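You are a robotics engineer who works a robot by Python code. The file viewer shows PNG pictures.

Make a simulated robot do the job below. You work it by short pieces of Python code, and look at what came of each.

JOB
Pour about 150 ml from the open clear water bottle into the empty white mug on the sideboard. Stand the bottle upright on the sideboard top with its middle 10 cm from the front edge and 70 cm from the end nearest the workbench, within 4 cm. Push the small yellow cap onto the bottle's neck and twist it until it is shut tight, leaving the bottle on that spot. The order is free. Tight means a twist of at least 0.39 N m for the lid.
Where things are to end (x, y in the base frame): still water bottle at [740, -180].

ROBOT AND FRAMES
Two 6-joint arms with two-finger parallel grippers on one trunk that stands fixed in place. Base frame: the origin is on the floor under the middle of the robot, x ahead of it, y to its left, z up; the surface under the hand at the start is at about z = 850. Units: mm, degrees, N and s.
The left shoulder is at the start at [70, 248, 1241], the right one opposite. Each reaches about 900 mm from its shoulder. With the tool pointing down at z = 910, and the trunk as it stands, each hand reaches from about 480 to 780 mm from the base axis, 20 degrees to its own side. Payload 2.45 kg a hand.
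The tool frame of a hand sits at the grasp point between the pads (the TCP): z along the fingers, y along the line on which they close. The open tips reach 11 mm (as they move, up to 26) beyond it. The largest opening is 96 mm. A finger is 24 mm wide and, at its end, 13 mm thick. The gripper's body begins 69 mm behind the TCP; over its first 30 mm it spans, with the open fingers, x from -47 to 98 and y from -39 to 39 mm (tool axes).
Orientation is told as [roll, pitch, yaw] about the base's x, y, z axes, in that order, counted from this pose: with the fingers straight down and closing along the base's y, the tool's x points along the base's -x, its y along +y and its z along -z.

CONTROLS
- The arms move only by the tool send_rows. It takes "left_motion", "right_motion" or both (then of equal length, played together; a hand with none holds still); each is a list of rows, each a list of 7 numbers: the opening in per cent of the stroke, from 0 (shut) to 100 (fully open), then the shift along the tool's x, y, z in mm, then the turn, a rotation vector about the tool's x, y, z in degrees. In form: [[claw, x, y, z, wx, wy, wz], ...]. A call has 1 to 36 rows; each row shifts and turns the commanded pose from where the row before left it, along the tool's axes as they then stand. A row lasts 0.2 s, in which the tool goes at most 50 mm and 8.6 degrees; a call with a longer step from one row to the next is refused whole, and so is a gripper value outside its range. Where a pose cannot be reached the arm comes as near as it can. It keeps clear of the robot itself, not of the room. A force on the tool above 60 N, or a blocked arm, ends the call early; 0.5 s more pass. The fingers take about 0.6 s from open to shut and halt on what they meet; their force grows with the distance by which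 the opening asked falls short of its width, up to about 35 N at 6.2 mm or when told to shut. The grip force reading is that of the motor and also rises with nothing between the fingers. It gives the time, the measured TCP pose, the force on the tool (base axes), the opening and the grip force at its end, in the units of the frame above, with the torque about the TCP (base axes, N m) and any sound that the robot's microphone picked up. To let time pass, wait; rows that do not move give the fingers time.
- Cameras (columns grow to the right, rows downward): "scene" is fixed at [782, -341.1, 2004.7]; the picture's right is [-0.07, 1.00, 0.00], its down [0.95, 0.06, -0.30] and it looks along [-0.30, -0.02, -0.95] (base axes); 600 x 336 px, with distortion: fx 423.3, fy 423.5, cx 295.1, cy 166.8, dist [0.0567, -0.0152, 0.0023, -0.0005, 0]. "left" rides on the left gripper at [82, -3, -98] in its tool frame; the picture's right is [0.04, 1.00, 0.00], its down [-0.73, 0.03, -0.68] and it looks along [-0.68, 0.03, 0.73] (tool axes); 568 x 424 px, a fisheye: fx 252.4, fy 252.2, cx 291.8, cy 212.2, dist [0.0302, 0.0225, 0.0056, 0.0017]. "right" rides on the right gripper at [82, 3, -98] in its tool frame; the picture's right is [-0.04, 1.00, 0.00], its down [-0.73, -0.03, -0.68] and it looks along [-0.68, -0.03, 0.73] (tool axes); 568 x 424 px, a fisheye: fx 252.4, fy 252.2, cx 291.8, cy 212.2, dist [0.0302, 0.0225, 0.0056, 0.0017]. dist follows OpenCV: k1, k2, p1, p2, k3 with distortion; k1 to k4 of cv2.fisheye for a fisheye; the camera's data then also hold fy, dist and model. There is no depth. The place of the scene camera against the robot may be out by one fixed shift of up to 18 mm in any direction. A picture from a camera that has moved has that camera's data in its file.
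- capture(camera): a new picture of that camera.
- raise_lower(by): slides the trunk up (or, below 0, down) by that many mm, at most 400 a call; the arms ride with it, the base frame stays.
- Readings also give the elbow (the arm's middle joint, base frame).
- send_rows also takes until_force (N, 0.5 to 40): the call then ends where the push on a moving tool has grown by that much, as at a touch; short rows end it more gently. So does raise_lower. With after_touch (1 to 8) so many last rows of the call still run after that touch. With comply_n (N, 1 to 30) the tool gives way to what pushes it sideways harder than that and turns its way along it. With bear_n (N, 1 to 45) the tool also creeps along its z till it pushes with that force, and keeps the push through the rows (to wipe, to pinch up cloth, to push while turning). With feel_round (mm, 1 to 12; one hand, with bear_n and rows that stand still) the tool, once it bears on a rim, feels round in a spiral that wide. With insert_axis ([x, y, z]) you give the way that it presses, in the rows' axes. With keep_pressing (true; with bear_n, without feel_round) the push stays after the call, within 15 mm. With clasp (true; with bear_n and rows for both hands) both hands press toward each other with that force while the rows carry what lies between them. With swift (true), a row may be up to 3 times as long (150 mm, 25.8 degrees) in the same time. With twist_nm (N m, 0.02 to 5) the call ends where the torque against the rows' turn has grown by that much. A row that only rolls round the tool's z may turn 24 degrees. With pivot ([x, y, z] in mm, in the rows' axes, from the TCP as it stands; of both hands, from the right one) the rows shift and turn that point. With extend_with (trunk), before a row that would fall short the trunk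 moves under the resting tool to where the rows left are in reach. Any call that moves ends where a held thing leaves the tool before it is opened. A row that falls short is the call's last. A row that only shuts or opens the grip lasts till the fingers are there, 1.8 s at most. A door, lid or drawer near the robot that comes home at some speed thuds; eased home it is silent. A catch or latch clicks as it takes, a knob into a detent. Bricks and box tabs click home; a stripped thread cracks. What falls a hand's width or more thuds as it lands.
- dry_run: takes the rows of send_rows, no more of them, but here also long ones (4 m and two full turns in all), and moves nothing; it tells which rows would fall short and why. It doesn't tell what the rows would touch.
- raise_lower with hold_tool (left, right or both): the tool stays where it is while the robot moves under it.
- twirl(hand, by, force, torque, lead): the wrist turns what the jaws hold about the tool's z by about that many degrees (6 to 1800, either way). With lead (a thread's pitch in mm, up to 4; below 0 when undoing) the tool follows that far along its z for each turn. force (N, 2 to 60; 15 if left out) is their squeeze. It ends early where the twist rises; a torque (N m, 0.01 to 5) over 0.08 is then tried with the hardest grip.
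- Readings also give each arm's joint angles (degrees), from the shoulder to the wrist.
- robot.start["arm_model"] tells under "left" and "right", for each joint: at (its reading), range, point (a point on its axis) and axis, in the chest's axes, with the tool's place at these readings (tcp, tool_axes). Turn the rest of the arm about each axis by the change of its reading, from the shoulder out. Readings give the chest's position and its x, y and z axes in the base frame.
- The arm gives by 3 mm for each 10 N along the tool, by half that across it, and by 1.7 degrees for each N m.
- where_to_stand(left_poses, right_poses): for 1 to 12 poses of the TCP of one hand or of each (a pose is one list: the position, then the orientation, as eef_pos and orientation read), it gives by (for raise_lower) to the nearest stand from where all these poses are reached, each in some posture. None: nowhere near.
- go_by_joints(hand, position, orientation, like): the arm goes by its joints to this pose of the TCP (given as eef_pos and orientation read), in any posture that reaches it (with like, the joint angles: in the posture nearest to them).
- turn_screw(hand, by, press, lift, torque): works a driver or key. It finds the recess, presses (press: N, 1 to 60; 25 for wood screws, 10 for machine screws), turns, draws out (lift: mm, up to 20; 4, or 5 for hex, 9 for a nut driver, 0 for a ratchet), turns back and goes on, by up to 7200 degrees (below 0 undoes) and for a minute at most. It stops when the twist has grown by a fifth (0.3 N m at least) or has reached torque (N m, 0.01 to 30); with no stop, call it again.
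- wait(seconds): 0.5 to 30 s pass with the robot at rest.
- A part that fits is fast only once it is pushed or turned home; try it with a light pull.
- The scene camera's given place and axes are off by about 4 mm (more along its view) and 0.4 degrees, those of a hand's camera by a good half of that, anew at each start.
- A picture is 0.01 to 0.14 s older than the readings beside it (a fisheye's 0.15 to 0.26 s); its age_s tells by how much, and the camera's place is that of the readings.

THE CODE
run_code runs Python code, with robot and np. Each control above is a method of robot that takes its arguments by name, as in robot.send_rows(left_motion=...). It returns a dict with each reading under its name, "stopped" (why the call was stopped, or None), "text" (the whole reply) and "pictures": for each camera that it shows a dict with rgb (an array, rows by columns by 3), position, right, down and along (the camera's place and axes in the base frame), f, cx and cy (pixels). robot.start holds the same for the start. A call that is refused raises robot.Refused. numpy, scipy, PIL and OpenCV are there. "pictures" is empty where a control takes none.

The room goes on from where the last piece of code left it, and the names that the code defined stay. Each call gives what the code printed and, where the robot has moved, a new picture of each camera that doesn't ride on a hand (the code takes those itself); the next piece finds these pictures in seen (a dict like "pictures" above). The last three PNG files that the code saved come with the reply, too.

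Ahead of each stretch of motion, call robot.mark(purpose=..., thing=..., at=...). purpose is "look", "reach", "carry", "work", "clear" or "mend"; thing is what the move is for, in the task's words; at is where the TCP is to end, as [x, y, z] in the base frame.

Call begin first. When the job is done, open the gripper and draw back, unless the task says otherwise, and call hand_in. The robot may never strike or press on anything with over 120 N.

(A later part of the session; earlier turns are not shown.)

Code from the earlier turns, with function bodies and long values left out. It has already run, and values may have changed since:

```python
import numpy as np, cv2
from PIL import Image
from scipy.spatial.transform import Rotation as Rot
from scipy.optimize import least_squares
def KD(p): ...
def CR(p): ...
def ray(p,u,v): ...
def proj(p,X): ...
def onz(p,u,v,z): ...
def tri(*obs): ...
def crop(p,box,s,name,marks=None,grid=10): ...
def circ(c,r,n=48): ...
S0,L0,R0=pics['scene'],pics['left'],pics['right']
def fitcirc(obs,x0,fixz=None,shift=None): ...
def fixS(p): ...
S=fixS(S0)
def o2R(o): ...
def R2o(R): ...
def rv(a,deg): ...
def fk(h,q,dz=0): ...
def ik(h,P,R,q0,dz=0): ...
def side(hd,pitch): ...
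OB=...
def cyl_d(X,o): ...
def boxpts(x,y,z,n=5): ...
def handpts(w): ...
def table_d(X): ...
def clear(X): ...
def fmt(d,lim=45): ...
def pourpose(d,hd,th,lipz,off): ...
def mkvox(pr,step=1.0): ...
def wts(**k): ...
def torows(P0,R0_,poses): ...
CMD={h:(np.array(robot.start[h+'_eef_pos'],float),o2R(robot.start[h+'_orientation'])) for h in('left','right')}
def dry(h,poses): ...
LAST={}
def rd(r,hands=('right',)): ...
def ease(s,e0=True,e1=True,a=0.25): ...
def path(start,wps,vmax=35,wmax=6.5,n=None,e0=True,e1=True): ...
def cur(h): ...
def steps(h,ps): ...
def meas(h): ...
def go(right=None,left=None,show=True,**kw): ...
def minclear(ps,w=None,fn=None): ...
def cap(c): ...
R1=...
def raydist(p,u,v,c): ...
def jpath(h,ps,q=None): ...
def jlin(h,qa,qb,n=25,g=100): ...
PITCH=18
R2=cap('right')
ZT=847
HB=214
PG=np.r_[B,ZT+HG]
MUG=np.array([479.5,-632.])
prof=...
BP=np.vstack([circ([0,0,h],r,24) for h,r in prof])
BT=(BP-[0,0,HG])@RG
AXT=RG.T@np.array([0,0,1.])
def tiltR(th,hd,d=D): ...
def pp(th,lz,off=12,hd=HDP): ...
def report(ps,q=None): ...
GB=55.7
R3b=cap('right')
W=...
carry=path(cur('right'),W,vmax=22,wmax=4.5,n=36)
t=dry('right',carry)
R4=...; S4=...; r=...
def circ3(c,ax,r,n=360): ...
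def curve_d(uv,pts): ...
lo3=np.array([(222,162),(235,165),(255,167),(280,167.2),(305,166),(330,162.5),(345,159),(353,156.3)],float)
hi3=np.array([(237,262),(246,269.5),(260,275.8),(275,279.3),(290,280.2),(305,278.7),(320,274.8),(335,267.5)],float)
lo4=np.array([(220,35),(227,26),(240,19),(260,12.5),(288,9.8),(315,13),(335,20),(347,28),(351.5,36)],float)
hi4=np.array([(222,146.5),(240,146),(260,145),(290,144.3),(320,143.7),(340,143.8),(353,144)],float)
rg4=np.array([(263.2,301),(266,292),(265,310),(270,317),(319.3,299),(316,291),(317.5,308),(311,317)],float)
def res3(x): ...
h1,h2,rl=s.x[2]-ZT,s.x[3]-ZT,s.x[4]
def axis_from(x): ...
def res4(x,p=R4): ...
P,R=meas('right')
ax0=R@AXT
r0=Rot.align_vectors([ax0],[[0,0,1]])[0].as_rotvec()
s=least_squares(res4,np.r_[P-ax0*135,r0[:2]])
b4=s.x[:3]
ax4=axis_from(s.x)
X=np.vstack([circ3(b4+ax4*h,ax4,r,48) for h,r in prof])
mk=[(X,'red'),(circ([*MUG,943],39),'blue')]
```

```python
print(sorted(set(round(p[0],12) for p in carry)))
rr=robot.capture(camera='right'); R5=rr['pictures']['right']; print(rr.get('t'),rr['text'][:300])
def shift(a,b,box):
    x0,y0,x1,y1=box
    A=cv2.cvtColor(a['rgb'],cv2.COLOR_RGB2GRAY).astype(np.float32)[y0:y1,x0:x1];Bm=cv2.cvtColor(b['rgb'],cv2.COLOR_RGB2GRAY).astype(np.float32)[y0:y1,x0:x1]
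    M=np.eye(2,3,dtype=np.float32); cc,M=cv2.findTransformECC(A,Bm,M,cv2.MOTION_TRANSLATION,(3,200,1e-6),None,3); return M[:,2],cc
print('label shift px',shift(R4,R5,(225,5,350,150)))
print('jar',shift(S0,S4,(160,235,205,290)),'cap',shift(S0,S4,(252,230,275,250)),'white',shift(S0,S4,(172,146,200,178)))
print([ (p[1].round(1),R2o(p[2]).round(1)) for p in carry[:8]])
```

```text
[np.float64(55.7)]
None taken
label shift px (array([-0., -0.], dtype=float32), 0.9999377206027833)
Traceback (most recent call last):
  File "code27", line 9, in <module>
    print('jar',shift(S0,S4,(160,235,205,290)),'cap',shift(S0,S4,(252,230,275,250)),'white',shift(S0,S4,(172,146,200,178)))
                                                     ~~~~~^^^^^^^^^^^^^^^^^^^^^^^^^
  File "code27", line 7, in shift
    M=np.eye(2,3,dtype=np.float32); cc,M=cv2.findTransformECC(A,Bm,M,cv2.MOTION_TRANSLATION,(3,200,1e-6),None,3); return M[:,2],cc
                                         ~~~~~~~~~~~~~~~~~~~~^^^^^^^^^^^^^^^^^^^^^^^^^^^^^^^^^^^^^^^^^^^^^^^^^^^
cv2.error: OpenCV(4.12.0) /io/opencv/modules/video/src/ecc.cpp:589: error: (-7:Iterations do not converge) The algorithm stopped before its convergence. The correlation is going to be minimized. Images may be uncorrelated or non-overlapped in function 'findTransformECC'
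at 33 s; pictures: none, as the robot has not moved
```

```python
Pc,Rc=CMD['right']; Pm,Rm=meas('right')
def res4b(x):
    ax=axis_from(x); b=x[:3]; off=Rm.T@((Pm-b)-ax*((Pm-b)@ax))
    return res4(x)[:len(lo4)+len(hi4)]+[0.5*v for v in res4(x)[len(lo4)+len(hi4):]]
print('tilt az',np.degrees(np.arctan2(ax4[1],ax4[0])))
th0=np.degrees(np.arccos(ax4[2])); f4=np.r_[ax4[:2],0]/np.linalg.norm(ax4[:2]); n4=np.cross([0,0,1],f4)
hg=143.5; RF=28.2
bb=Pm-ax4*hg; Rb0=rv(n4,th0); C0=bb+Rb0@(RF*f4); print('contact',C0)
def upright(th,psi,shr):
    Rb=rv(n4,th); C=C0-n4*RF*np.radians(psi); b=C-Rb@(RF*f4); Rs=Rb@rv([0,0,1],psi)
    return b,Rb,(GB,b+Rb@[0,0,hg-shr]+(Pc-Pm),Rs@Rb0.T@Rc)
for PS in (35,45):
    N=18; s=ease(np.arange(1,N+1)/N,a=0.3); UP=[]
    q=np.array(LAST['right_joint angles'])
    for si in s:
        th=th0*(1-si); b,Rb,po=upright(th,PS*si,3*np.clip((40-th)/40,0,1)); UP.append(po)
        q,e=ik('right',po[1],po[2],q)
        if len(UP)%2==0: print(round(th),po[1].round(),R2o(po[2]).round(),q.round(),round(e),fmt(minclear([po],w=60),40),'| b',fmt(clear(BP@Rb.T+b),40))
    print(PS,b,steps('right',UP),dry('right',UP))
```

```text
tilt az -152.9516472145955
contact [ 681.17 -512.06  847.02]
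55 [ 591. -557.  952.] [  28.  -11. -136.] [121.  31.   0.  89.  92.  32.   3.] 0 blue:38 bhandle:24 jar:37 | b jar:8 cap:32 table:0
48 [ 601. -549.  963.] [  29.  -18. -134.] [120.  27.   0.  87.  95.  37.  -2.] 0 blue:37 bhandle:28 jar:29 | b jar:10 cap:30 table:0
40 [ 615. -540.  974.] [  29.  -27. -131.] [118.  22.   0.  83.  98.  43.  -9.] 0 blue:39 bhandle:36 jar:21 | b jar:12 cap:27 table:0
33 [ 630. -529.  982.] [  29.  -35. -127.] [115.  17.   0.  79. 101.  48. -16.] 0 jar:15 | b jar:14 cap:25 table:0
25 [ 646. -518.  987.] [  26.  -43. -121.] [112.  14.   0.  74. 103.  53. -24.] 0 jar:9 | b jar:16 cap:23 table:0
17 [ 662. -507.  990.] [  22.  -50. -113.] [109.  10.   0.  69. 103.  57. -32.] 0 jar:11 | b jar:19 cap:21 table:0
9 [ 679. -496.  990.] [  14.  -57. -102.] [106.   8.   0.  64. 104.  61. -40.] 0 jar:21 | b jar:21 cap:19 table:0
3 [ 693. -487.  988.] [  4. -60. -89.] [103.   6.   0.  59. 104.  63. -48.] 0 jar:32 | b jar:24 cap:18 table:0
0 [ 698. -483.  987.] [ -2. -62. -83.] [101.   5.   0.  57. 103.  64. -51.] 0 jar:37 | b jar:26 cap:17 table:0
35 [ 698.45 -483.9   847.02] (18, np.float64(10.1), np.float64(4.6)) every row is in reach
55 [ 591. -556.  952.] [  28.  -11. -136.] [121.  31.   0.  89.  90.  32.   4.] 0 blue:38 bhandle:24 jar:37 | b jar:8 cap:31 table:0
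48 [ 601. -548.  963.] [  30.  -19. -133.] [120.  27.   0.  88.  91.  37.   1.] 0 blue:36 bhandle:27 jar:31 | b jar:11 cap:29 table:0
40 [ 614. -538.  974.] [  31.  -28. -129.] [118.  22.   0.  85.  92.  42.  -5.] 0 blue:37 bhandle:33 jar:23 | b jar:13 cap:26 table:0
33 [ 629. -527.  982.] [  31.  -36. -124.] [116.  17.   0.  83.  93.  47. -11.] 0 blue:39 jar:17 | b jar:16 cap:23 table:0
25 [ 645. -516.  987.] [  29.  -44. -118.] [114.  14.   0.  80.  93.  51. -17.] 0 blue:39 jar:13 | b jar:19 cap:20 table:0
17 [ 661. -504.  990.] [  24.  -52. -108.] [111.  11.   0.  76.  93.  54. -25.] 0 jar:18 | b jar:22 cap:18 table:0
9 [ 677. -493.  990.] [ 15. -58. -95.] [109.   8.   0.  73.  92.  56. -33.] 0 jar:31 | b jar:25 cap:16 table:0
3 [ 690. -483.  988.] [  4. -61. -80.] [107.   7.   0.  70.  92.  57. -41.] 0  | b jar:29 cap:14 table:0
0 [ 696. -479.  987.] [ -2. -62. -73.] [106.   6.   0.  69.  91.  57. -44.] 0  | b jar:31 cap:13 table:0
45 [ 696.22 -479.51  847.02] (18, np.float64(10.1), np.float64(4.9)) every row is in reach
at 33 s; pictures: scene
```

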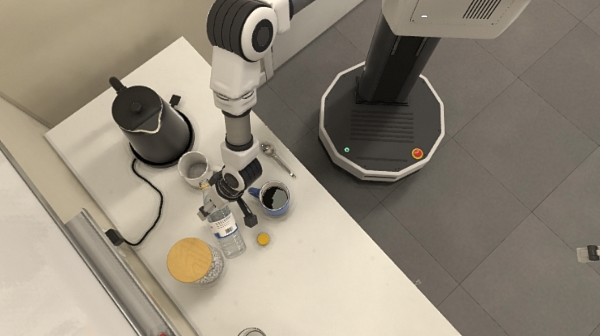

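```python
jm2=[(circ([728,-594,z],r,90),'red') for z,r in [(849,50),(930,50),(1008,53),(1023,53)]]
a=crop(R1,(110,60,220,200),6,None,jm2); b=crop(R2,(80,50,200,205),5,None,jm2); c=crop(S4,(155,225,235,300),9,None,jm2); d=crop(R4,(330,0,568,220),3,None,jm2)
im=Image.new('RGB',(1440,1540)); im.paste(a,(0,0)); im.paste(b,(720,0)); im.paste(c,(0,850)); im.paste(d,(722,850)); im.save('a.png')
```

```text
at 33 s; pictures: a.png
```

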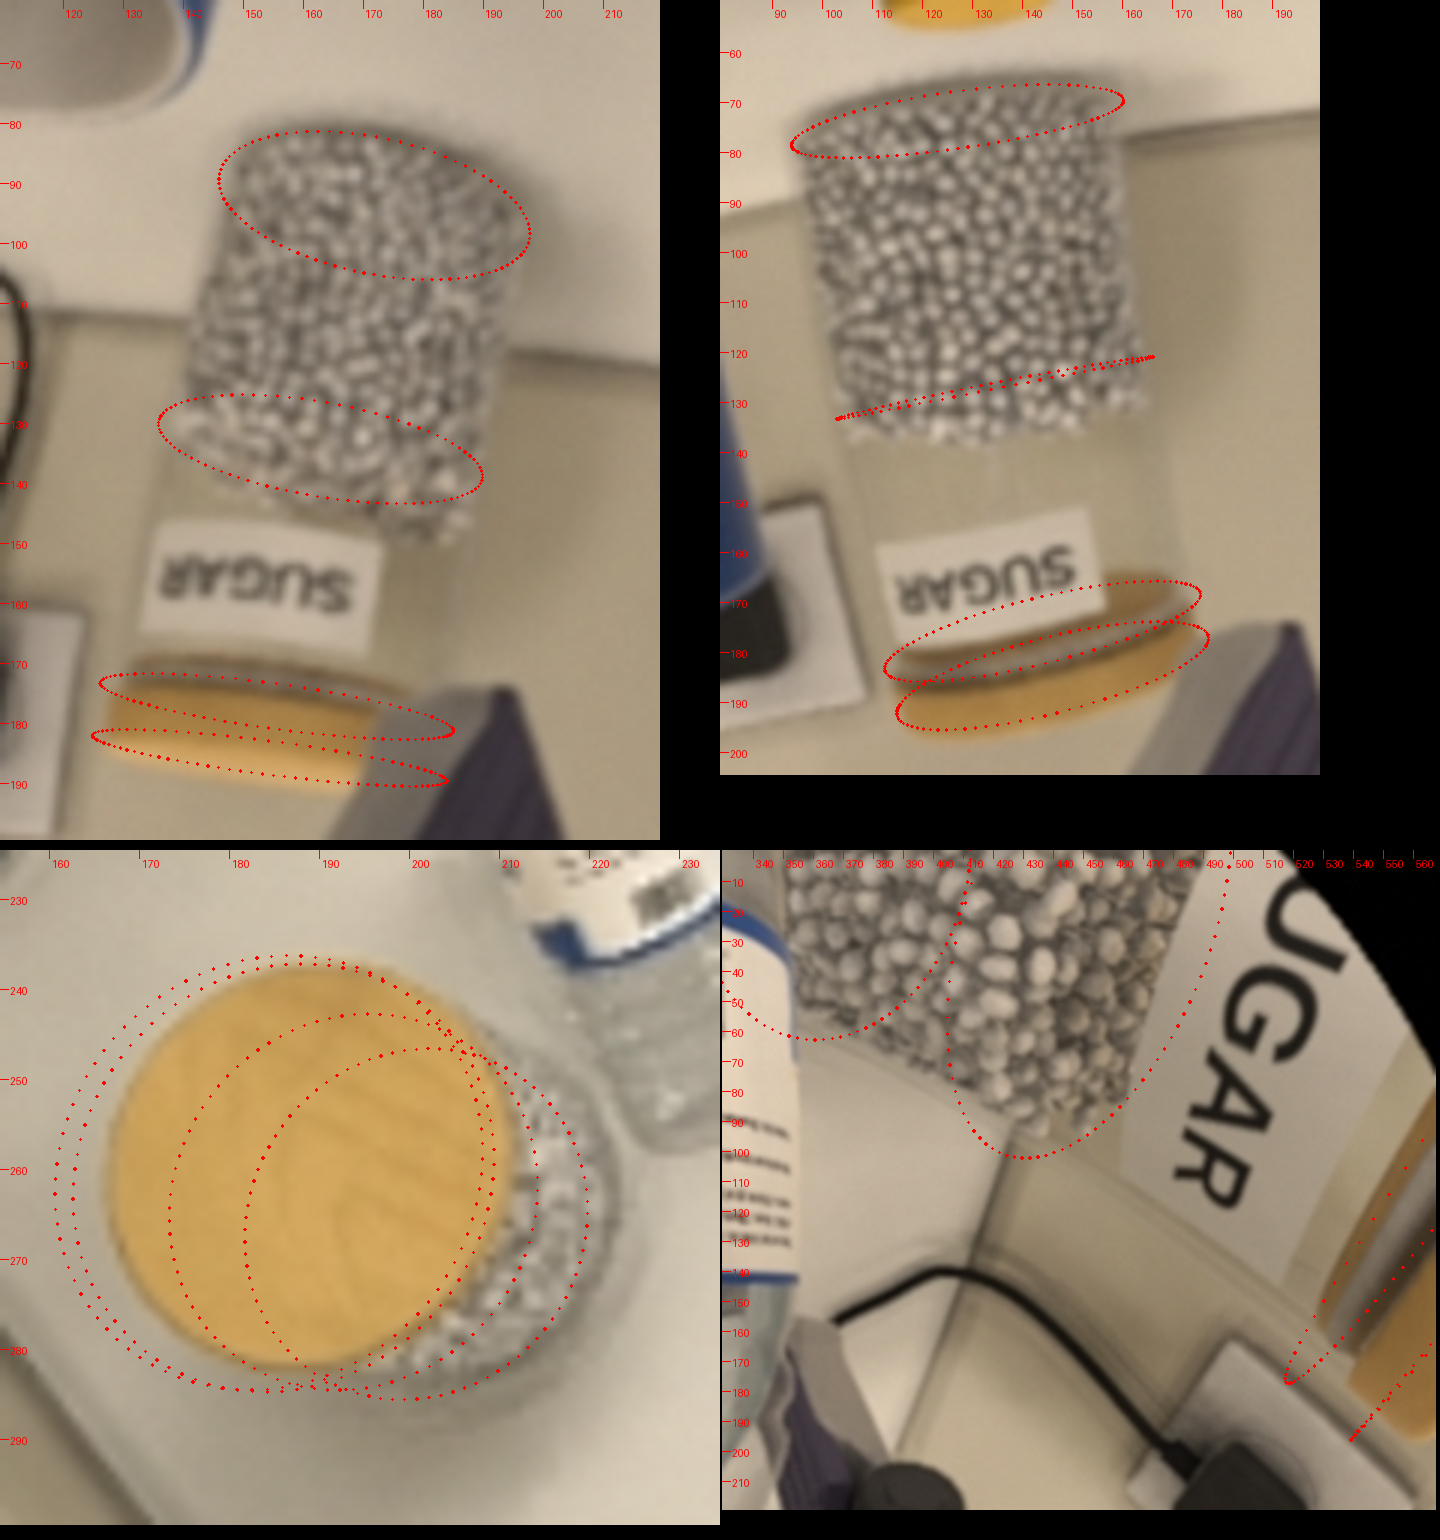

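```python
OB['jar']=(727,-589.5,52,1027)
N=18; s=ease(np.arange(1,N+1)/N,a=0.3); UP=[]
for si in s:
    th=th0*(1-si); b,Rb,po=upright(th,45*(1-(1-si)**1.25),3*np.clip((40-th)/40,0,1)); UP.append(po)
t=dry('right',UP); print(steps('right',UP),t,fmt(minclear(UP,w=60)))
if t=='every row is in reach':
    robot.mark(purpose='mend',thing='open clear water bottle',at=[float(v) for v in UP[-1][1]])
    go(right=UP)
    r=robot.wait(seconds=1.5); print(r['right_mean force'],r['right_ft_torque'],r['right_grip_width'],r['right_grasp_force'])
    R6=cap('right'); S6=cap('scene')
    Image.fromarray(R6['rgb']).resize((1420,1060),Image.LANCZOS).save('a.png')
    crop(S6,(150,150,320,300),7,'b.png')
```

```text
(18, np.float64(10.1), np.float64(5.3)) every row is in reach blue:32 bhandle:24 jar:15
t=37.3 stopped=None chest=[4.3, 0.2, 1240.0]
 right: P=[695.8, -477.1, 990.0] o=[-1.3, -61.8, -73.5] F=[-0.8, -1.6, 5.8] T=[-0.06, 0.05, -0.05] w=58.7 gf=23.8 q=[107.5, 6.0, 0.0, 71.5, 90.5, 57.0, -42.1]
   cmd [ 696.2 -478.9  986.8] [ -1.7 -61.6 -73.1] ["right joints allow a turn about the tool's z of: [210.0, -130.0]"]
[-1.78, -0.87, 6.06] [0.0, 0.05, 0.01] 58.7 23.8
at 39 s; pictures: scene, a.png, b.png
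```

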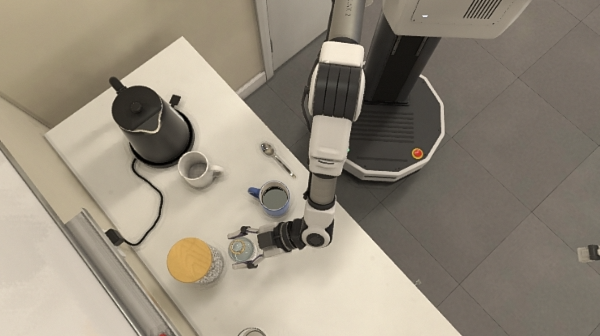

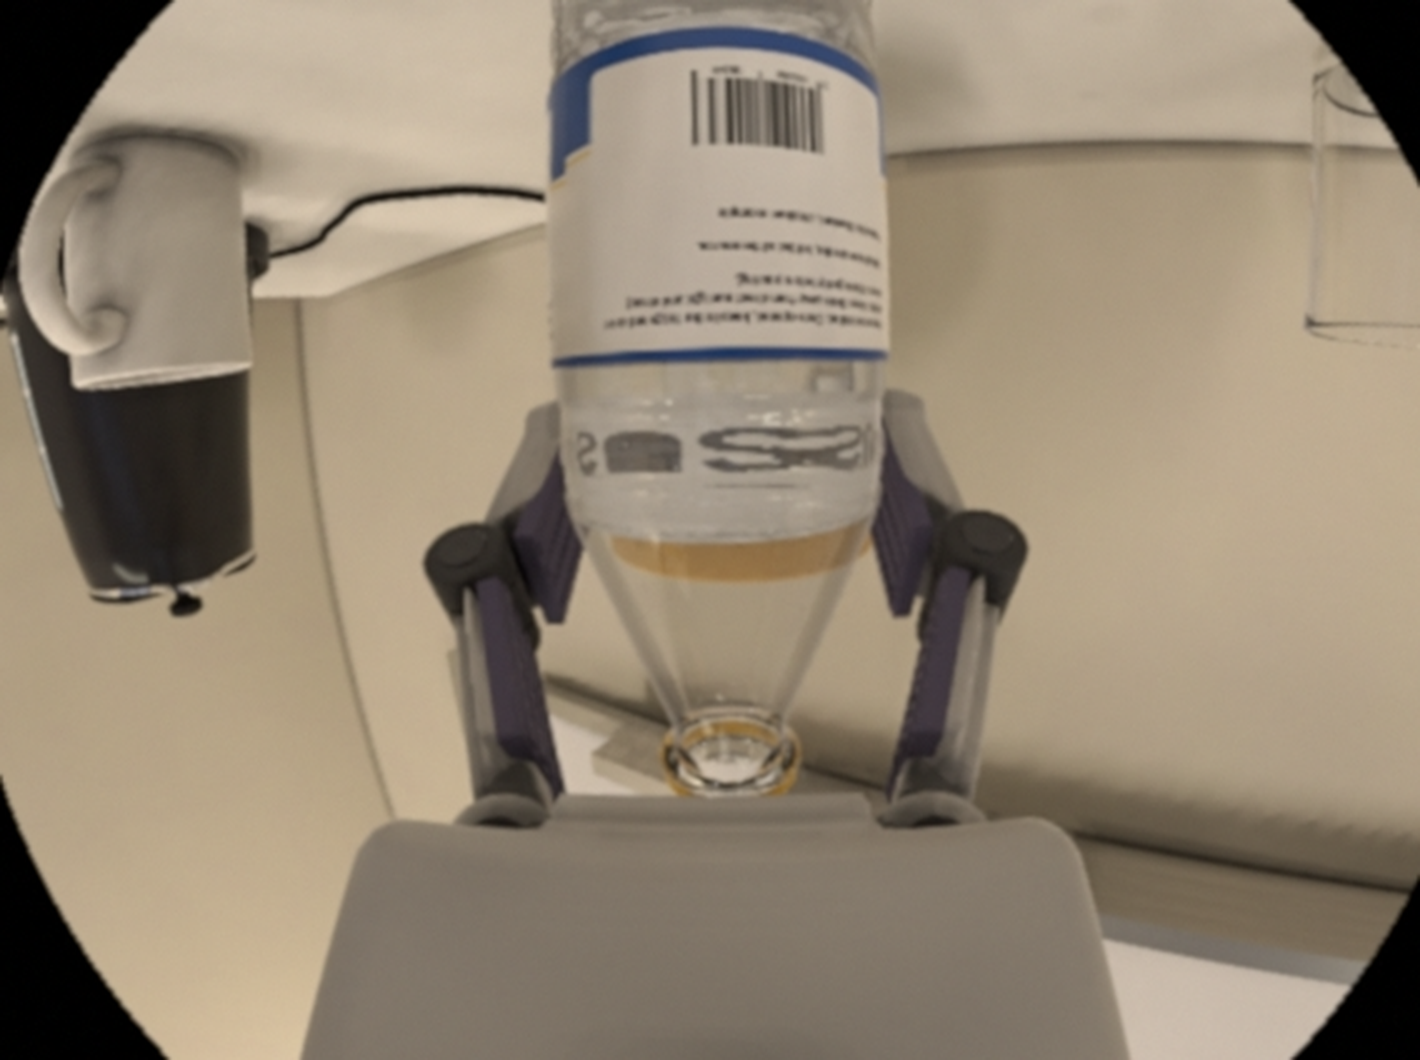

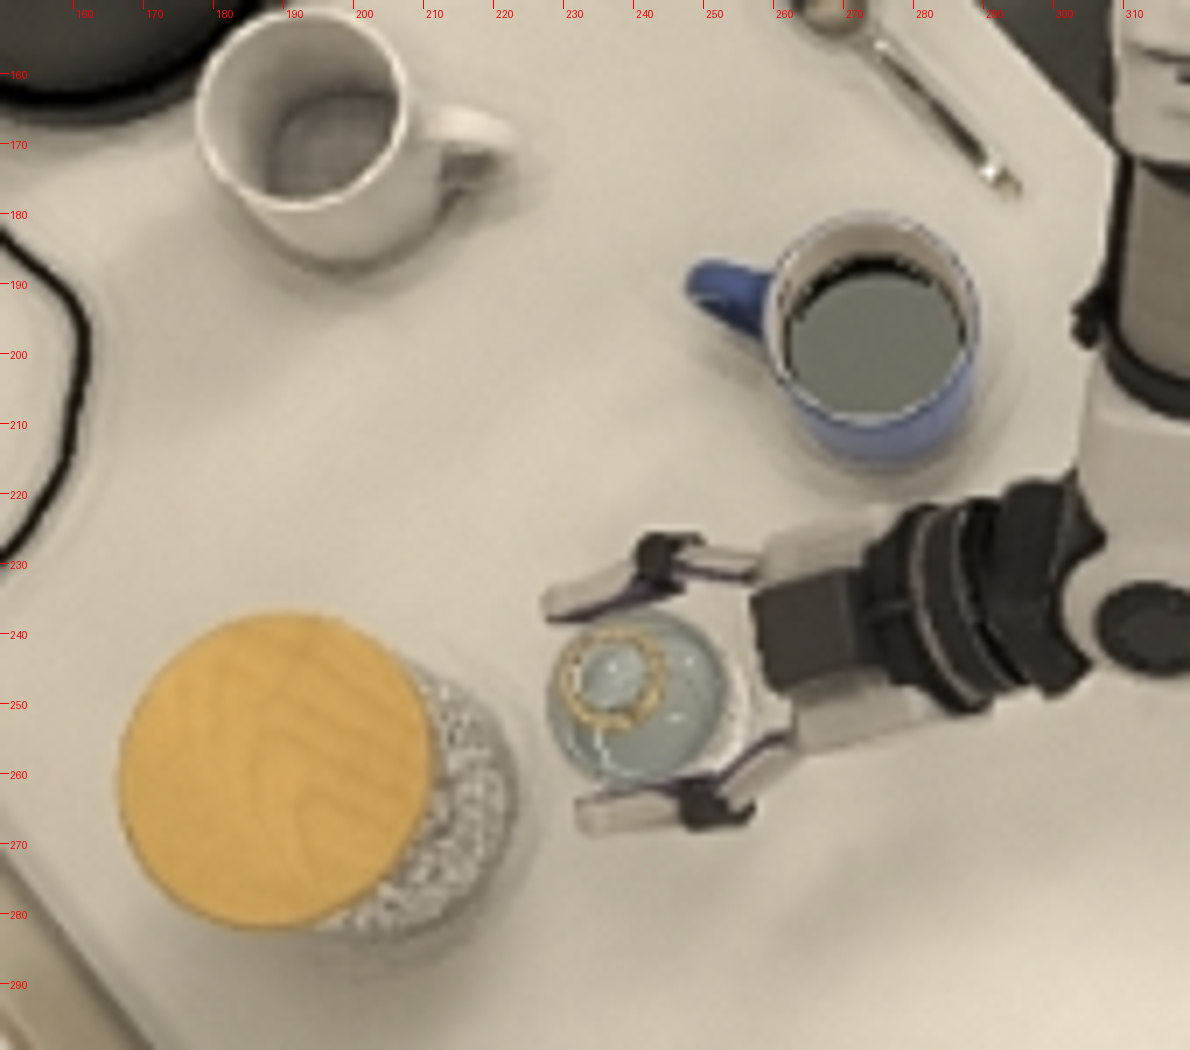

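```python
print('shift in hand',shift(R4,R6,(225,5,350,150)))
def res6(x):
    c=np.r_[x[:2],0]; up=np.array([0,0,1.]); o=np.array([-.8,-.8])
    return curve_d(proj(R6,circ3(c+up*(x[2]+h1),up,rl)),lo4+o)+curve_d(proj(R6,circ3(c+up*(x[2]+h2),up,rl)),hi4+o)+curve_d(proj(R6,circ3(c+up*(x[2]+202),up,16)),rg4)
s=least_squares(res6,[696,-479,847]); print(s.x,np.std(s.fun))
print('scene ring',onz(S6,237,246.3,1049),'at start',onz(S,309,260.3,1049))
mk=[(circ([*s.x[:2],ZT+h],r,40),'red') for (h,r) in prof]+[(circ([*MUG,z],40),'blue') for z in (847,943)]
crop(R6,(0,0,400,330),3,'a.png',mk,grid=20)
```

```text
shift in hand (array([-0.65, -0.74], dtype=float32), 0.9055162957310345)
[ 690.76 -475.61  845.43] 1.0849176821635227
scene ring [ 693.68 -475.55 1049.  ] at start [ 713.75 -313.91 1049.  ]
at 39 s; pictures: a.png
```

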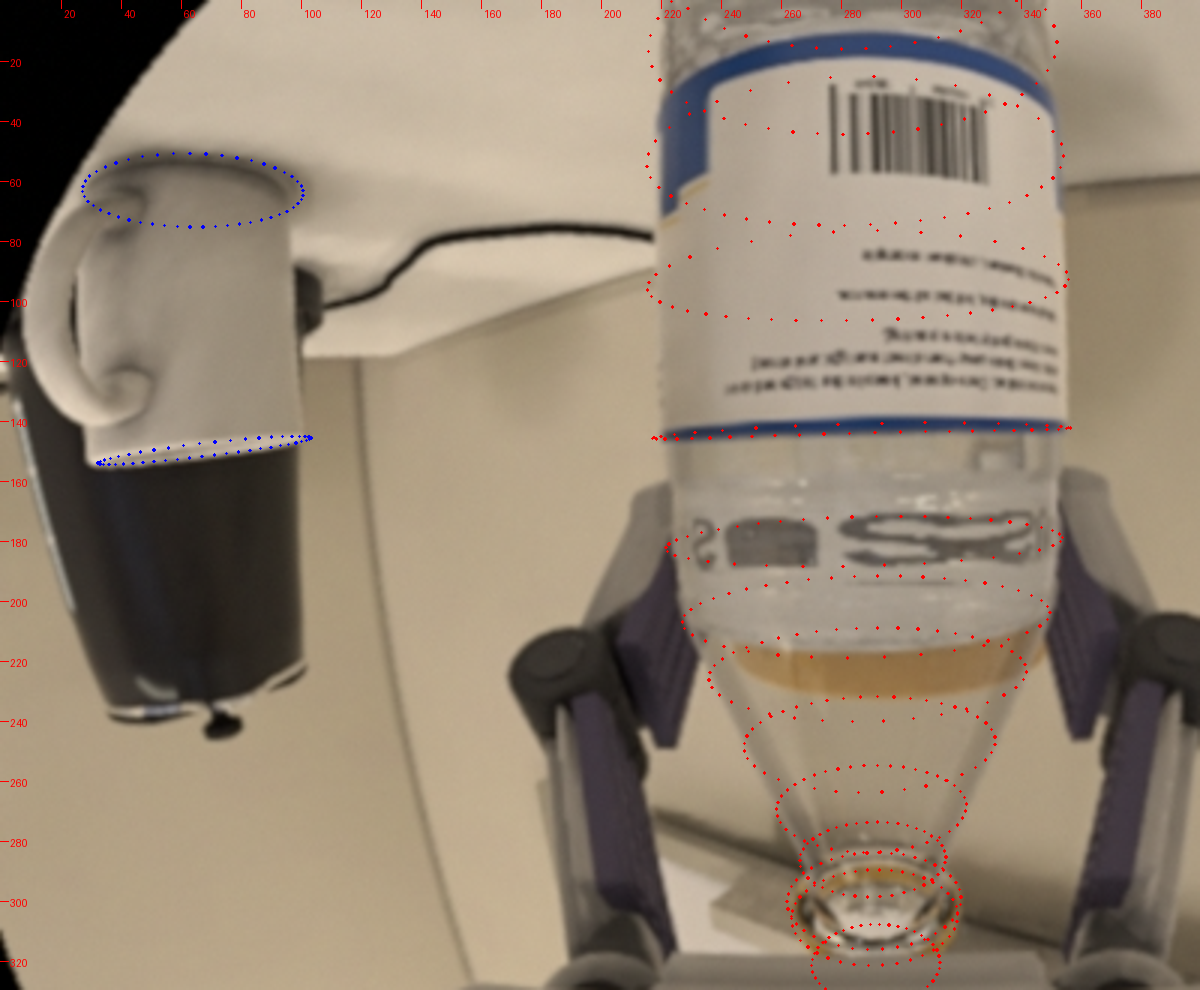

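```python
B2=np.array([695.2,-476.3]); HG=80; PITCH=24; HD1=-73
RG=side(HD1,PITCH); PG=np.r_[B2,ZT+HG]; GB=52.5
Pc,Rc=CMD['right']
ps=[(86,Pc+[0,0,2],Rc),(86,Pc+[0,0,2],Rc)]
ps+=path((86,Pc+[0,0,2],Rc),[(86,PG,RG)],vmax=20)
ps+=[(68,PG,RG),(GB,PG,RG),(GB,PG,RG),(GB,PG,RG)]
ps+=path((GB,PG,RG),[(GB,PG+[0,0,22],RG)],n=5)
t=dry('right',ps); print(steps('right',ps),t,fmt(minclear(ps)))
if t=='every row is in reach':
    robot.mark(purpose='mend',thing='open clear water bottle',at=[float(v) for v in ps[-1][1]])
    go(right=ps)
    R7=cap('right')
    r=robot.wait(seconds=3); print(r['t'],r['right_mean force'],r['right_ft_torque'],r['right_grip_width'],r['right_grasp_force'])
    R8=cap('right'); print(shift(R7,R8,(225,130,350,260)))
    Image.fromarray(R8['rgb']).resize((1420,1060),Image.LANCZOS).save('a.png')
```

```text
(16, np.float64(14.5), np.float64(1.1)) every row is in reach blue:19 cap:38 table:18
t=43.0 stopped=None chest=[6.3, -0.2, 1240.0]
 right: P=[693.3, -476.6, 949.0] o=[0.2, -65.7, -73.4] F=[0.3, -1.2, -3.4] T=[0.02, -0.04, -0.01] w=58.5 gf=33.0 q=[101.5, 5.2, 0.0, 69.3, 84.5, 58.9, -35.1]
   cmd [ 695.2 -476.3  949. ] [ -0. -66. -73.] ["right joints allow a turn about the tool's z of: [200.0, -130.0]"]
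46.0 [0.03, -0.05, -4.24] [0.03, 0.02, -0.02] 58.5 33.5
(array([ 0.07, -0.46], dtype=float32), 0.9667457518025881)
at 46 s; pictures: scene, a.png
```

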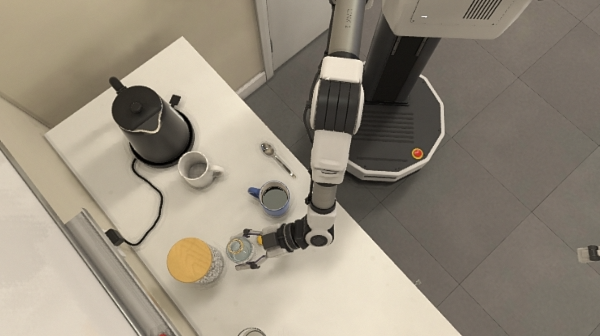

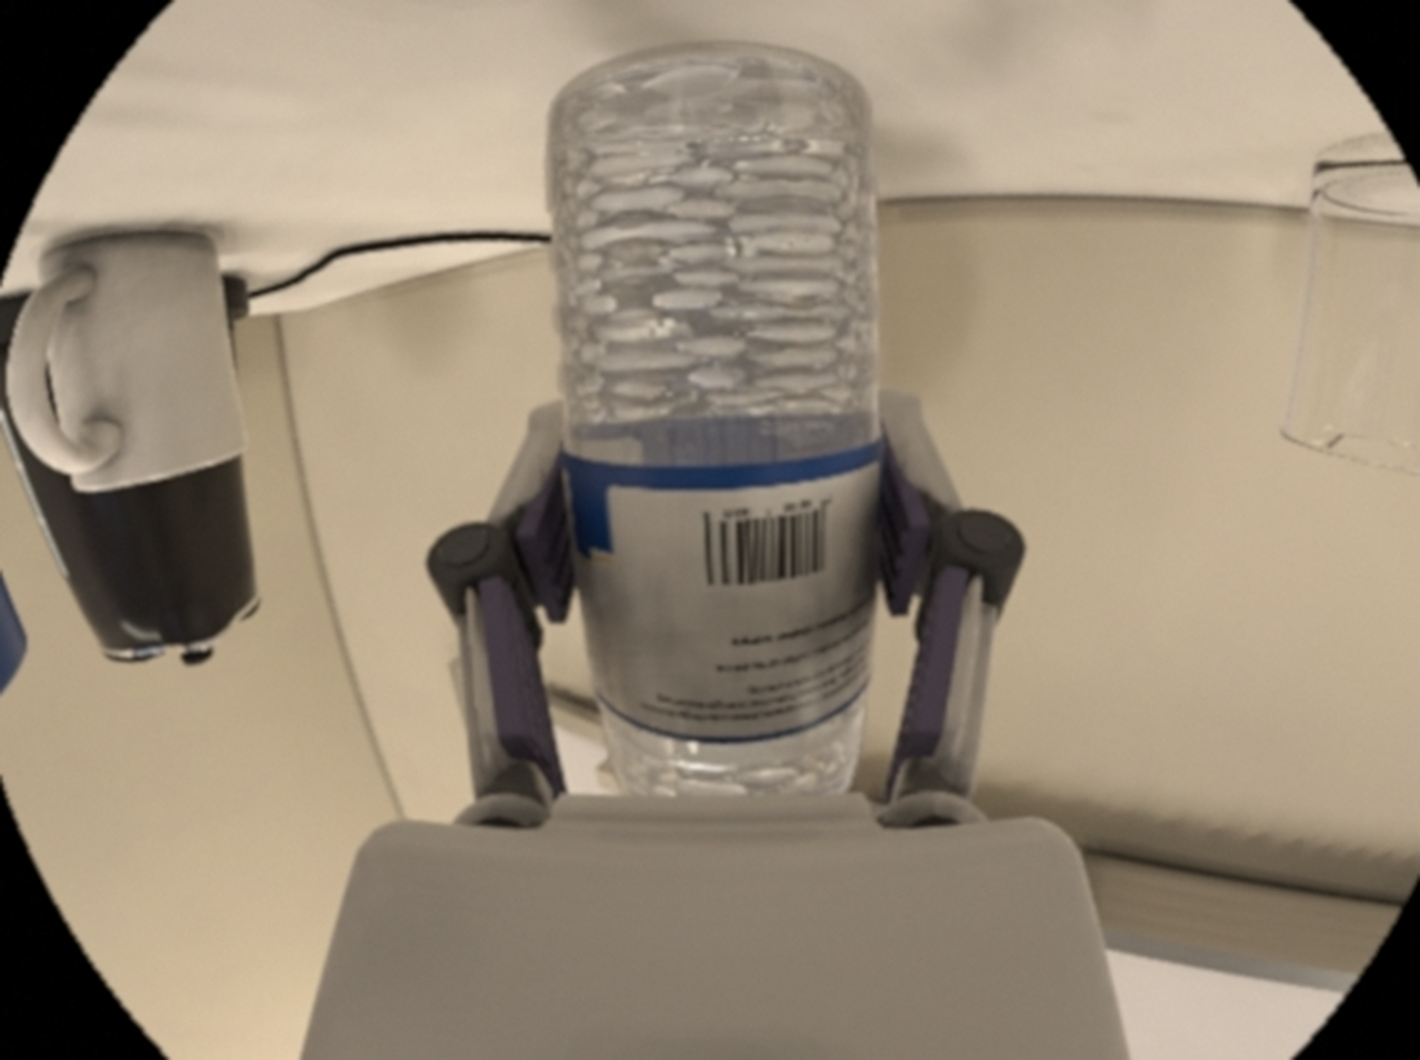

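```python
def edgepts(p,cols,rows,first):
    im=p['rgb'].astype(float); bl=im[...,2]-im[...,0]; out=[]
    for c in cols:
        v=bl[rows[0]:rows[1],c-1:c+2].mean(1); out.append((c,rows[0]+int(np.argmax(v)),round(float(v.max()))))
    return out
a=crop(R8,(205,150,375,320),6,None); b=crop(R7,(205,150,375,320),3,None)
im=Image.new('RGB',(1540,1020)); im.paste(a,(0,0)); im.paste(b,(1025,0)); im.save('a.png')
crop(R8,(205,0,375,150),6,'b.png')
```

```text
at 46 s; pictures: a.png, b.png
```

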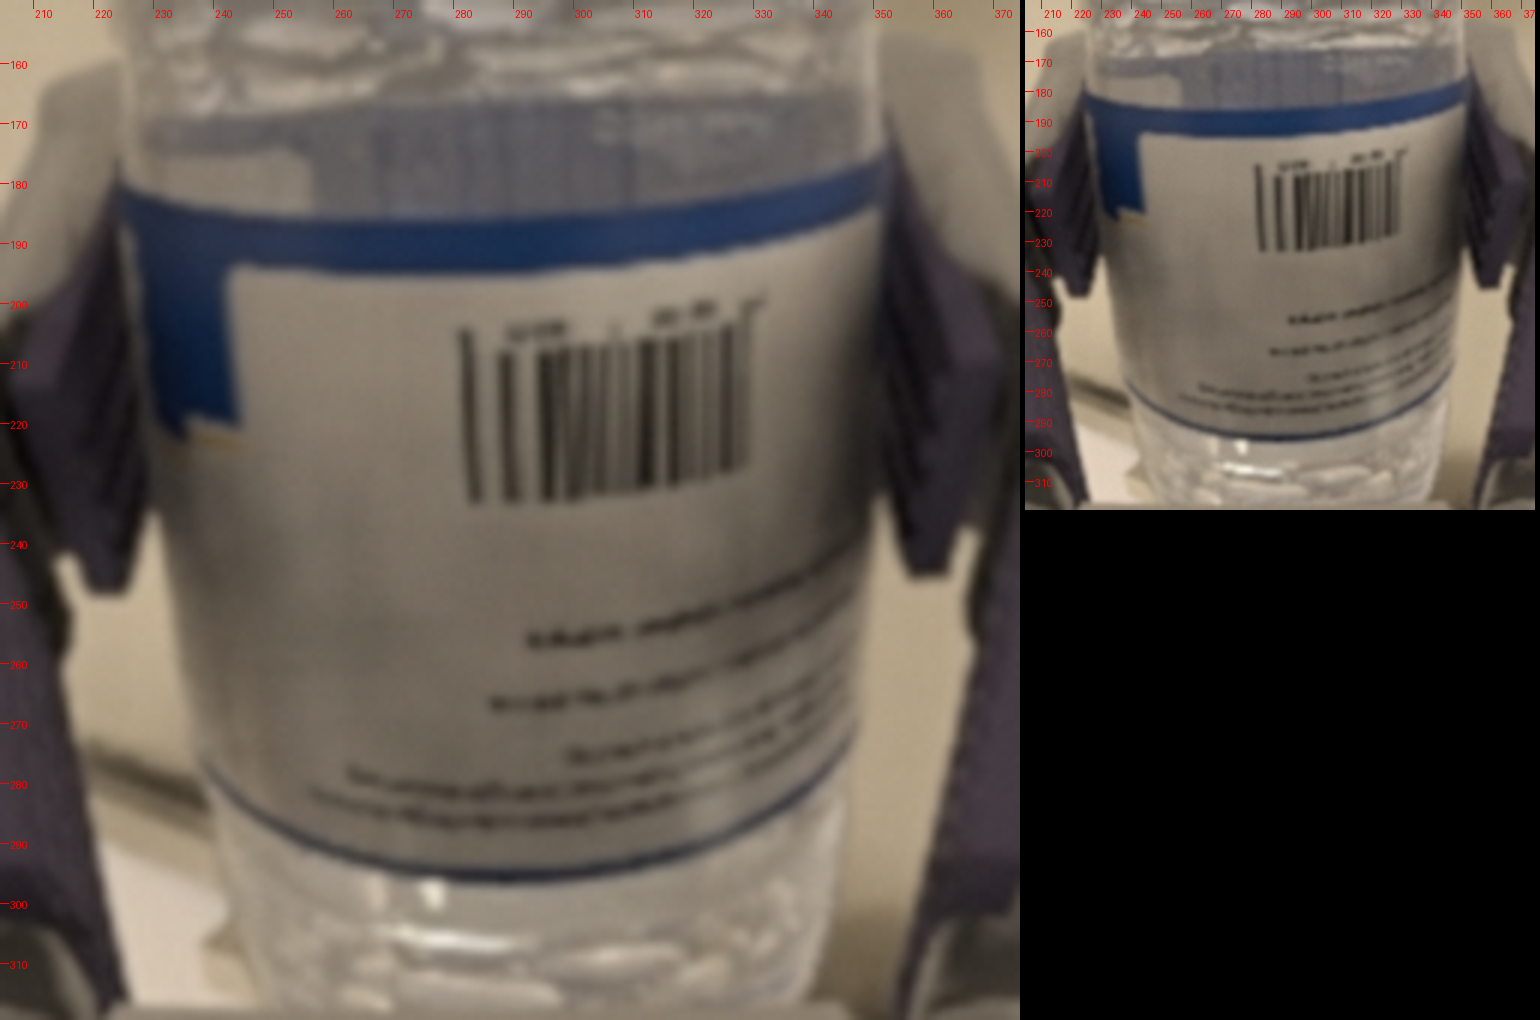

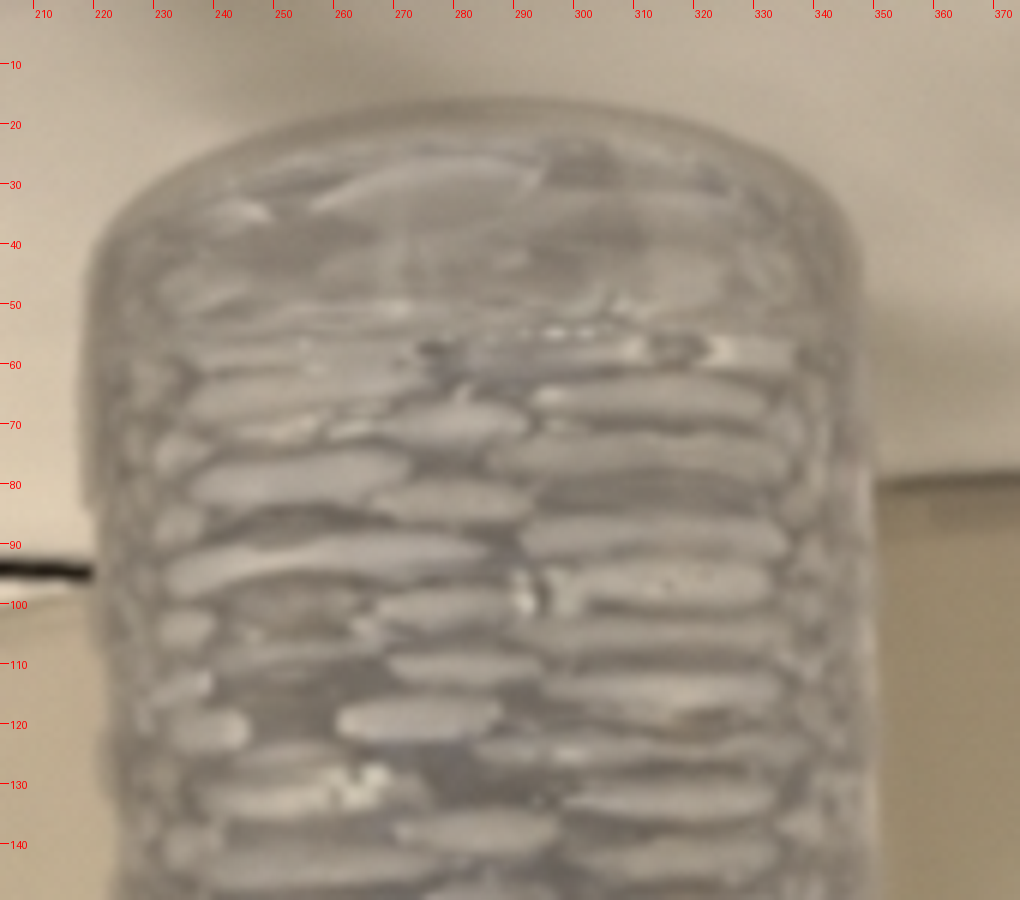

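```python
def toolcam(p,P,R):
    q=dict(p); q['position']=R.T@(np.array(p['position'])-P)
    for k in('right','down','along'): q[k]=R.T@np.array(p[k])
    return q
TC=toolcam(R8,*meas('right')); print(TC['position'],TC['along'])
def ell(c,ax,a,b,n=360):
    ey=np.array([0,1.,0]); ey=ey-ax*(ey@ax); ey/=np.linalg.norm(ey); ez=np.cross(ax,ey); t=np.linspace(0,2*np.pi,n,endpoint=False)
    return c+a*np.outer(np.cos(t),ey)+b*np.outer(np.sin(t),ez)
def inhand(x):
    hg_,dep,lat,pit,rol=x[:5]; p=np.radians(pit)
    ax=np.array([-np.cos(p),np.radians(rol),-np.sin(p)]); ax/=np.linalg.norm(ax); fw=np.array([-np.sin(p),0,np.cos(p)])
    return fw*dep+np.array([0,lat,0])-ax*hg_, ax
def fitin(lo,hi,x0,a=31,b=32.5,rg=None,fixp=None):
    def res(x):
        b0,ax=inhand(x)
        r=curve_d(proj(TC,ell(b0+ax*h1,ax,x[5],b)),lo)+curve_d(proj(TC,ell(b0+ax*h2,ax,x[5],b)),hi)+[(x[5]-a)*.3]
        if rg is not None: r+=curve_d(proj(TC,ell(b0+ax*202,ax,16,16)),rg)
        if fixp is not None: r+=[(x[3]-fixp)*3]
        return r
    s=least_squares(res,list(x0)+[a]); return s.x,np.std(s.fun)
lo8=np.array([(224.5,180),(235,184),(255,186),(280,186.4),(305,185.2),(330,181.7),(345,177.7),(351,175)],float)
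hi8=np.array([(238,277.5),(245,285),(255,290.7),(270,295),(288,296.8),(305,295.5),(322,291),(335,284.5),(346,275)],float)
print('first grip',fitin(lo3,hi3,[91,0,0,18,0]),fitin(lo3,hi3,[91,0,0,18,0],fixp=18))
print('slid',fitin(lo4,hi4,[143,0,0,28,0],rg=rg4),fitin(lo4,hi4,[143,0,0,28,0]))
print('now',fitin(lo8,hi8,[80,0,0,24,0]),fitin(lo8,hi8,[80,0,0,24,0],fixp=24))
```

```text
[ 83.8    4.49 -97.61] [-0.68 -0.03  0.73]
first grip (array([92.88, -1.33, -0.01, 16.92, -0.17, 32.3 ]), np.float64(0.18357970263337353)) (array([91.94, -0.54, -0.06, 17.99, -0.14, 32.15]), np.float64(0.18753121125618347))
slid (array([144.25,  -3.67,  -0.24,  27.47,  -0.96,  31.1 ]), np.float64(1.101522495295574)) (array([144.48,  -2.89,  -0.39,  27.01,  -1.06,  31.17]), np.float64(0.15009474084198984))
now (array([81.82, -1.15,  0.01, 22.69,  0.15, 31.8 ]), np.float64(0.17719987078377522)) (array([80.74,  0.04, -0.05, 23.99,  0.21, 31.64]), np.float64(0.18472372334068915))
at 46 s; pictures: none, as the robot has not moved
```

```python
rd(robot.send_rows(right_motion=[[GB,0,0,0,0,0,0]]*5))
R9=cap('right'); print('shift',shift(R8,R9,(235,175,345,300)))
TC=toolcam(R9,*meas('right')); print(TC['position'])
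print('first',fitin(lo3,hi3,[91,0,0,18,0],fixp=18)[0],'now',fitin(lo8,hi8,[80,0,0,24,0],fixp=24)[0])
MUG=np.array([479.,-631.]); OB['white']=(*MUG,41.5,945)
BT=(BP-[0,0,HG])@RG; AXT=RG.T@np.array([0,0,1.])
for D,HDP in((34,-116),(34,-126),(32,-120),(36,-126)):
    print(D,HDP)
    J=report([pp(60,1003,12,HDP),pp(70,980,12,HDP),pp(77,968,12,HDP),pp(86,965,12,HDP)],[120,30,0,90,90,35,0])
```

```text
t=47.1 stopped=None chest=[6.4, -0.2, 1240.0]
 right: P=[693.5, -476.7, 948.8] o=[0.2, -65.8, -73.4] F=[-1.1, 0.0, -4.0] T=[0.01, -0.02, 0.0] w=58.5 gf=33.8 q=[101.4, 5.2, 0.0, 69.2, 84.5, 58.9, -35.2]
   cmd [ 695.2 -476.3  949. ] [ -0. -66. -73.] ["right joints allow a turn about the tool's z of: [200.0, -130.0]"]
shift (array([-0.01, -0.  ], dtype=float32), 0.999453759871094)
[ 83.51   4.32 -97.98]
first [91.67 -0.64 -0.23 17.99 -0.14 32.14] now [80.46 -0.03 -0.21 23.99  0.22 31.64]
34 -116
[ 590. -556.  946.] tilt 60 [121  33   0  89  94  29  -2   0] | blue:37 bhandle:21 jar:36 | b white:22 whandle:37 jar:26 table:35
[ 597. -552.  945.] tilt 70 [123  37   0  91  81  22  12   0] | blue:34 bhandle:22 jar:35 | b white:16 whandle:34 jar:22
[ 599. -550.  950.] tilt 77 [125  40   0  94  67  18  26   0] | blue:35 bhandle:23 jar:34 | b white:11 whandle:32 jar:21
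[ 600. -549.  968.] tilt 86 [129  45   0  97  46  15  44   0] | bhandle:30 jar:34 | b white:14 whandle:36 jar:20
34 -126
[ 590. -556.  946.] tilt 60 [120  33   0  81 122  33 -25   0] | bhandle:23 jar:33 | b white:22 whandle:37 jar:26 table:35
[ 597. -552.  945.] tilt 70 [122  37   0  85 120  23 -22   0] | blue:38 bhandle:25 jar:32 | b white:16 whandle:34 jar:22
[ 599. -550.  950.] tilt 77 [124  40   0  87 117  17 -21   0] | blue:38 bhandle:26 jar:34 | b white:11 whandle:33 jar:21
[ 600. -549.  968.] tilt 86 [129  45   0  91 113  12 -19   0] | bhandle:37 jar:33 | b white:14 whandle:36 jar:20
32 -120
[ 593. -560.  946.] tilt 60 [120  32   0  86 103  30  -7   0] | bhandle:25 jar:32 | b white:22 whandle:39 jar:20 table:35
[ 599. -556.  945.] tilt 70 [122  36   0  89  91  22   4   0] | blue:38 bhandle:27 jar:32 | b white:16 whandle:36 jar:15
[ 602. -554.  950.] tilt 77 [124  40   0  91  78  17  17   0] | blue:39 bhandle:29 jar:31 | b white:11 whandle:34 jar:14
[ 603. -553.  968.] tilt 86 [129  45   0  95  57  14  36   0] | bhandle:35 jar:31 | b white:14 whandle:37 jar:13
36 -126
[ 587. -552.  946.] tilt 60 [120  33   0  81 125  33 -29   0] | blue:38 bhandle:20 jar:35 | b white:22 whandle:36 jar:32 table:35
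[ 594. -548.  945.] tilt 70 [122  37   0  84 125  24 -29   0] | blue:35 bhandle:21 jar:34 | b white:16 whandle:32 jar:29
[ 597. -546.  950.] tilt 77 [124  40   0  87 126  18 -30   0] | blue:34 bhandle:23 jar:35 | b white:11 whandle:31 jar:28
[ 598. -545.  968.] tilt 86 [129  46   0  90 128  13 -34   0] | bhandle:36 jar:36 | b white:14 whandle:34 jar:28
at 47 s; pictures: scene
```

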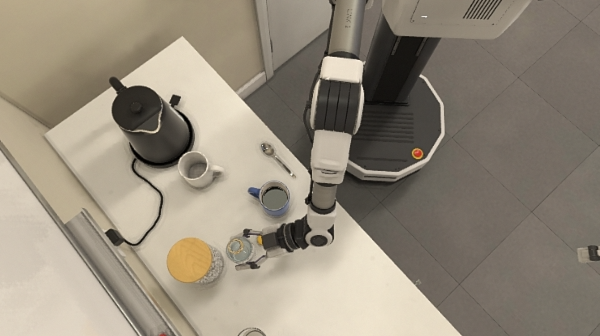

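```python
D=34; HDP=-116
Pe,Re,be,Rte=pourpose(D,HDP,68,985,12); print(be)
b_s=CMD['right'][0]-[0,0,HG]
def tiltpose(u):
    th=68*u; hd=HD1+(HDP-HD1)*u
    ph=np.radians(D+180); f=np.array([np.cos(ph),np.sin(ph),0]); Rt=rv(np.cross([0,0,1],f),th)
    low=(BP@Rt.T)[:,2].min(); lowe=(BP@Rte.T)[:,2].min()
    k=1-(1-u)**1.6
    b=b_s+(be-b_s)*k; b[2]=b_s[2]+(be[2]+lowe-b_s[2])*k-low
    return (GB,b+Rt@[0,0,HG],Rt@side(hd,PITCH))
N=24; TILT=[tiltpose(u) for u in ease(np.arange(1,N+1)/N,a=0.3)]
J=report(TILT[1::2]); print(steps('right',TILT)); print(dry('right',TILT+[pp(77,968,12,HDP),pp(87,965,12,HDP)]))
```

```text
[ 657.17 -510.82  915.96]
[ 691. -480.  951.] tilt 2 [101   6   0  68  85  58 -35   0] | blue:25 | b jar:31 cap:17 table:23
[ 682. -487.  955.] tilt 7 [103   7   0  71  85  57 -29   0] | blue:20 jar:37 | b jar:27 cap:19 table:25
[ 669. -497.  959.] tilt 13 [105   9   0  74  86  56 -23   0] | blue:15 jar:26 | b jar:25 cap:24 table:28
[ 656. -507.  962.] tilt 20 [108  11   0  78  86  53 -16   0] | blue:14 jar:16 | b jar:24 cap:29 table:30
[ 644. -516.  964.] tilt 27 [111  14   0  81  86  50 -10   0] | blue:19 bhandle:37 jar:12 | b jar:23 cap:35 table:33
[ 633. -524.  964.] tilt 34 [113  17   0  84  86  46  -5   0] | blue:24 bhandle:32 jar:14 | b jar:22 table:35
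[ 622. -532.  963.] tilt 41 [116  20   0  86  85  42   0   0] | blue:26 bhandle:28 jar:18 | b jar:22 table:37
[ 614. -539.  960.] tilt 48 [118  24   0  88  84  38   4   0] | blue:27 bhandle:25 jar:21 | b jar:22 table:39
[ 606. -545.  956.] tilt 55 [120  28   0  90  83  33   7   0] | blue:30 bhandle:24 jar:26 | b jar:22
[ 600. -549.  951.] tilt 61 [122  32   0  91  83  29   8   0] | blue:32 bhandle:22 jar:32 | b white:34 jar:22
[ 597. -552.  948.] tilt 66 [123  35   0  91  84  25   9   0] | blue:34 bhandle:22 jar:35 | b white:22 whandle:39 jar:23
[ 596. -552.  946.] tilt 68 [123  36   0  91  84  23   9   0] | blue:34 bhandle:21 jar:36 | b white:18 whandle:35 jar:23
(24, np.float64(8.6), np.float64(4.1))
every row is in reach
at 47 s; pictures: scene
```

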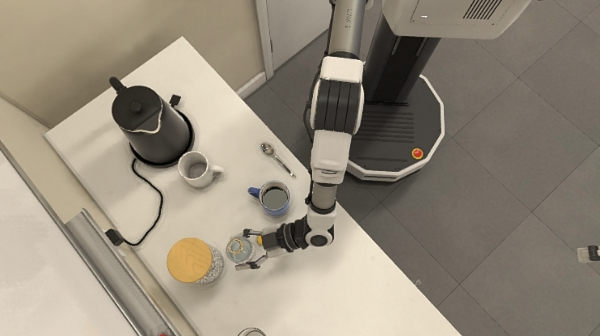

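```python
def tiltpose(u):
    th=68*u; hd=HD1+(HDP-HD1)*u**1.25
    ph=np.radians(D+180); f=np.array([np.cos(ph),np.sin(ph),0]); Rt=rv(np.cross([0,0,1],f),th)
    low=(BP@Rt.T)[:,2].min(); lowe=(BP@Rte.T)[:,2].min()
    k=1-(1-u)**1.6
    b=b_s+(be-b_s)*k; b[2]=b_s[2]+(be[2]+lowe-b_s[2])*k-low+8*np.sin(np.pi*u)
    return (GB,b+Rt@[0,0,HG],Rt@side(hd,PITCH))
TILT=[tiltpose(u) for u in ease(np.arange(1,N+1)/N,a=0.3)]
t=dry('right',TILT); mc=minclear(TILT,w=60); print(steps('right',TILT),t,fmt(mc),'|',fmt(minclear(TILT,fn=BT)))
if t=='every row is in reach' and min(mc.values())>8:
    robot.mark(purpose='carry',thing='open clear water bottle',at=[float(v) for v in TILT[-1][1]])
    go(right=TILT)
    r=robot.wait(seconds=4); rd(r); print(r['right_mean force'])
    R10=cap('right'); S10=cap('scene'); print('shift',shift(R8,R10,(235,175,345,300)))
    P,R=meas('right'); X=BT@R.T+P
    mk=[(X,'red'),(circ([*MUG,943],39),'blue')]
    crop(R10,(120,0,460,330),4,'a.png'); crop(S10,(160,140,290,270),8,'b.png',mk)
```

```text
(24, np.float64(9.0), np.float64(4.3)) every row is in reach blue:11 bhandle:24 jar:15 table:41 | white:18 whandle:35 jar:22 cap:17 table:23
t=52.2 stopped=None chest=[5.4, -2.4, 1240.2]
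 right: P=[596.2, -552.3, 946.4] o=[27.4, -1.0, -134.1] F=[-0.2, -0.6, -4.1] T=[-0.01, -0.03, 0.01] w=58.5 gf=33.4 q=[123.9, 36.5, 0.0, 92.5, 81.6, 23.8, 10.4]
   cmd [ 595.7 -552.3  945.9] [  27.6   -0.9 -134.3] ["right joints allow a turn about the tool's z of: [160.0, -180.0]"]
t=56.5 stopped=None chest=[5.5, -2.3, 1240.2]
 right: P=[596.1, -552.2, 946.3] o=[27.4, -1.0, -134.1] F=[0.8, 0.2, -3.3] T=[0.01, -0.01, 0.0] w=58.5 gf=33.6 q=[123.9, 36.5, 0.0, 92.5, 81.6, 23.8, 10.5]
   cmd [ 595.7 -552.3  945.9] [  27.6   -0.9 -134.3] 
[0.0, 0.09, -3.98]
shift (array([-0.03, -0.01], dtype=float32), 0.9348916101056539)
at 56 s; pictures: scene, a.png, b.png
```

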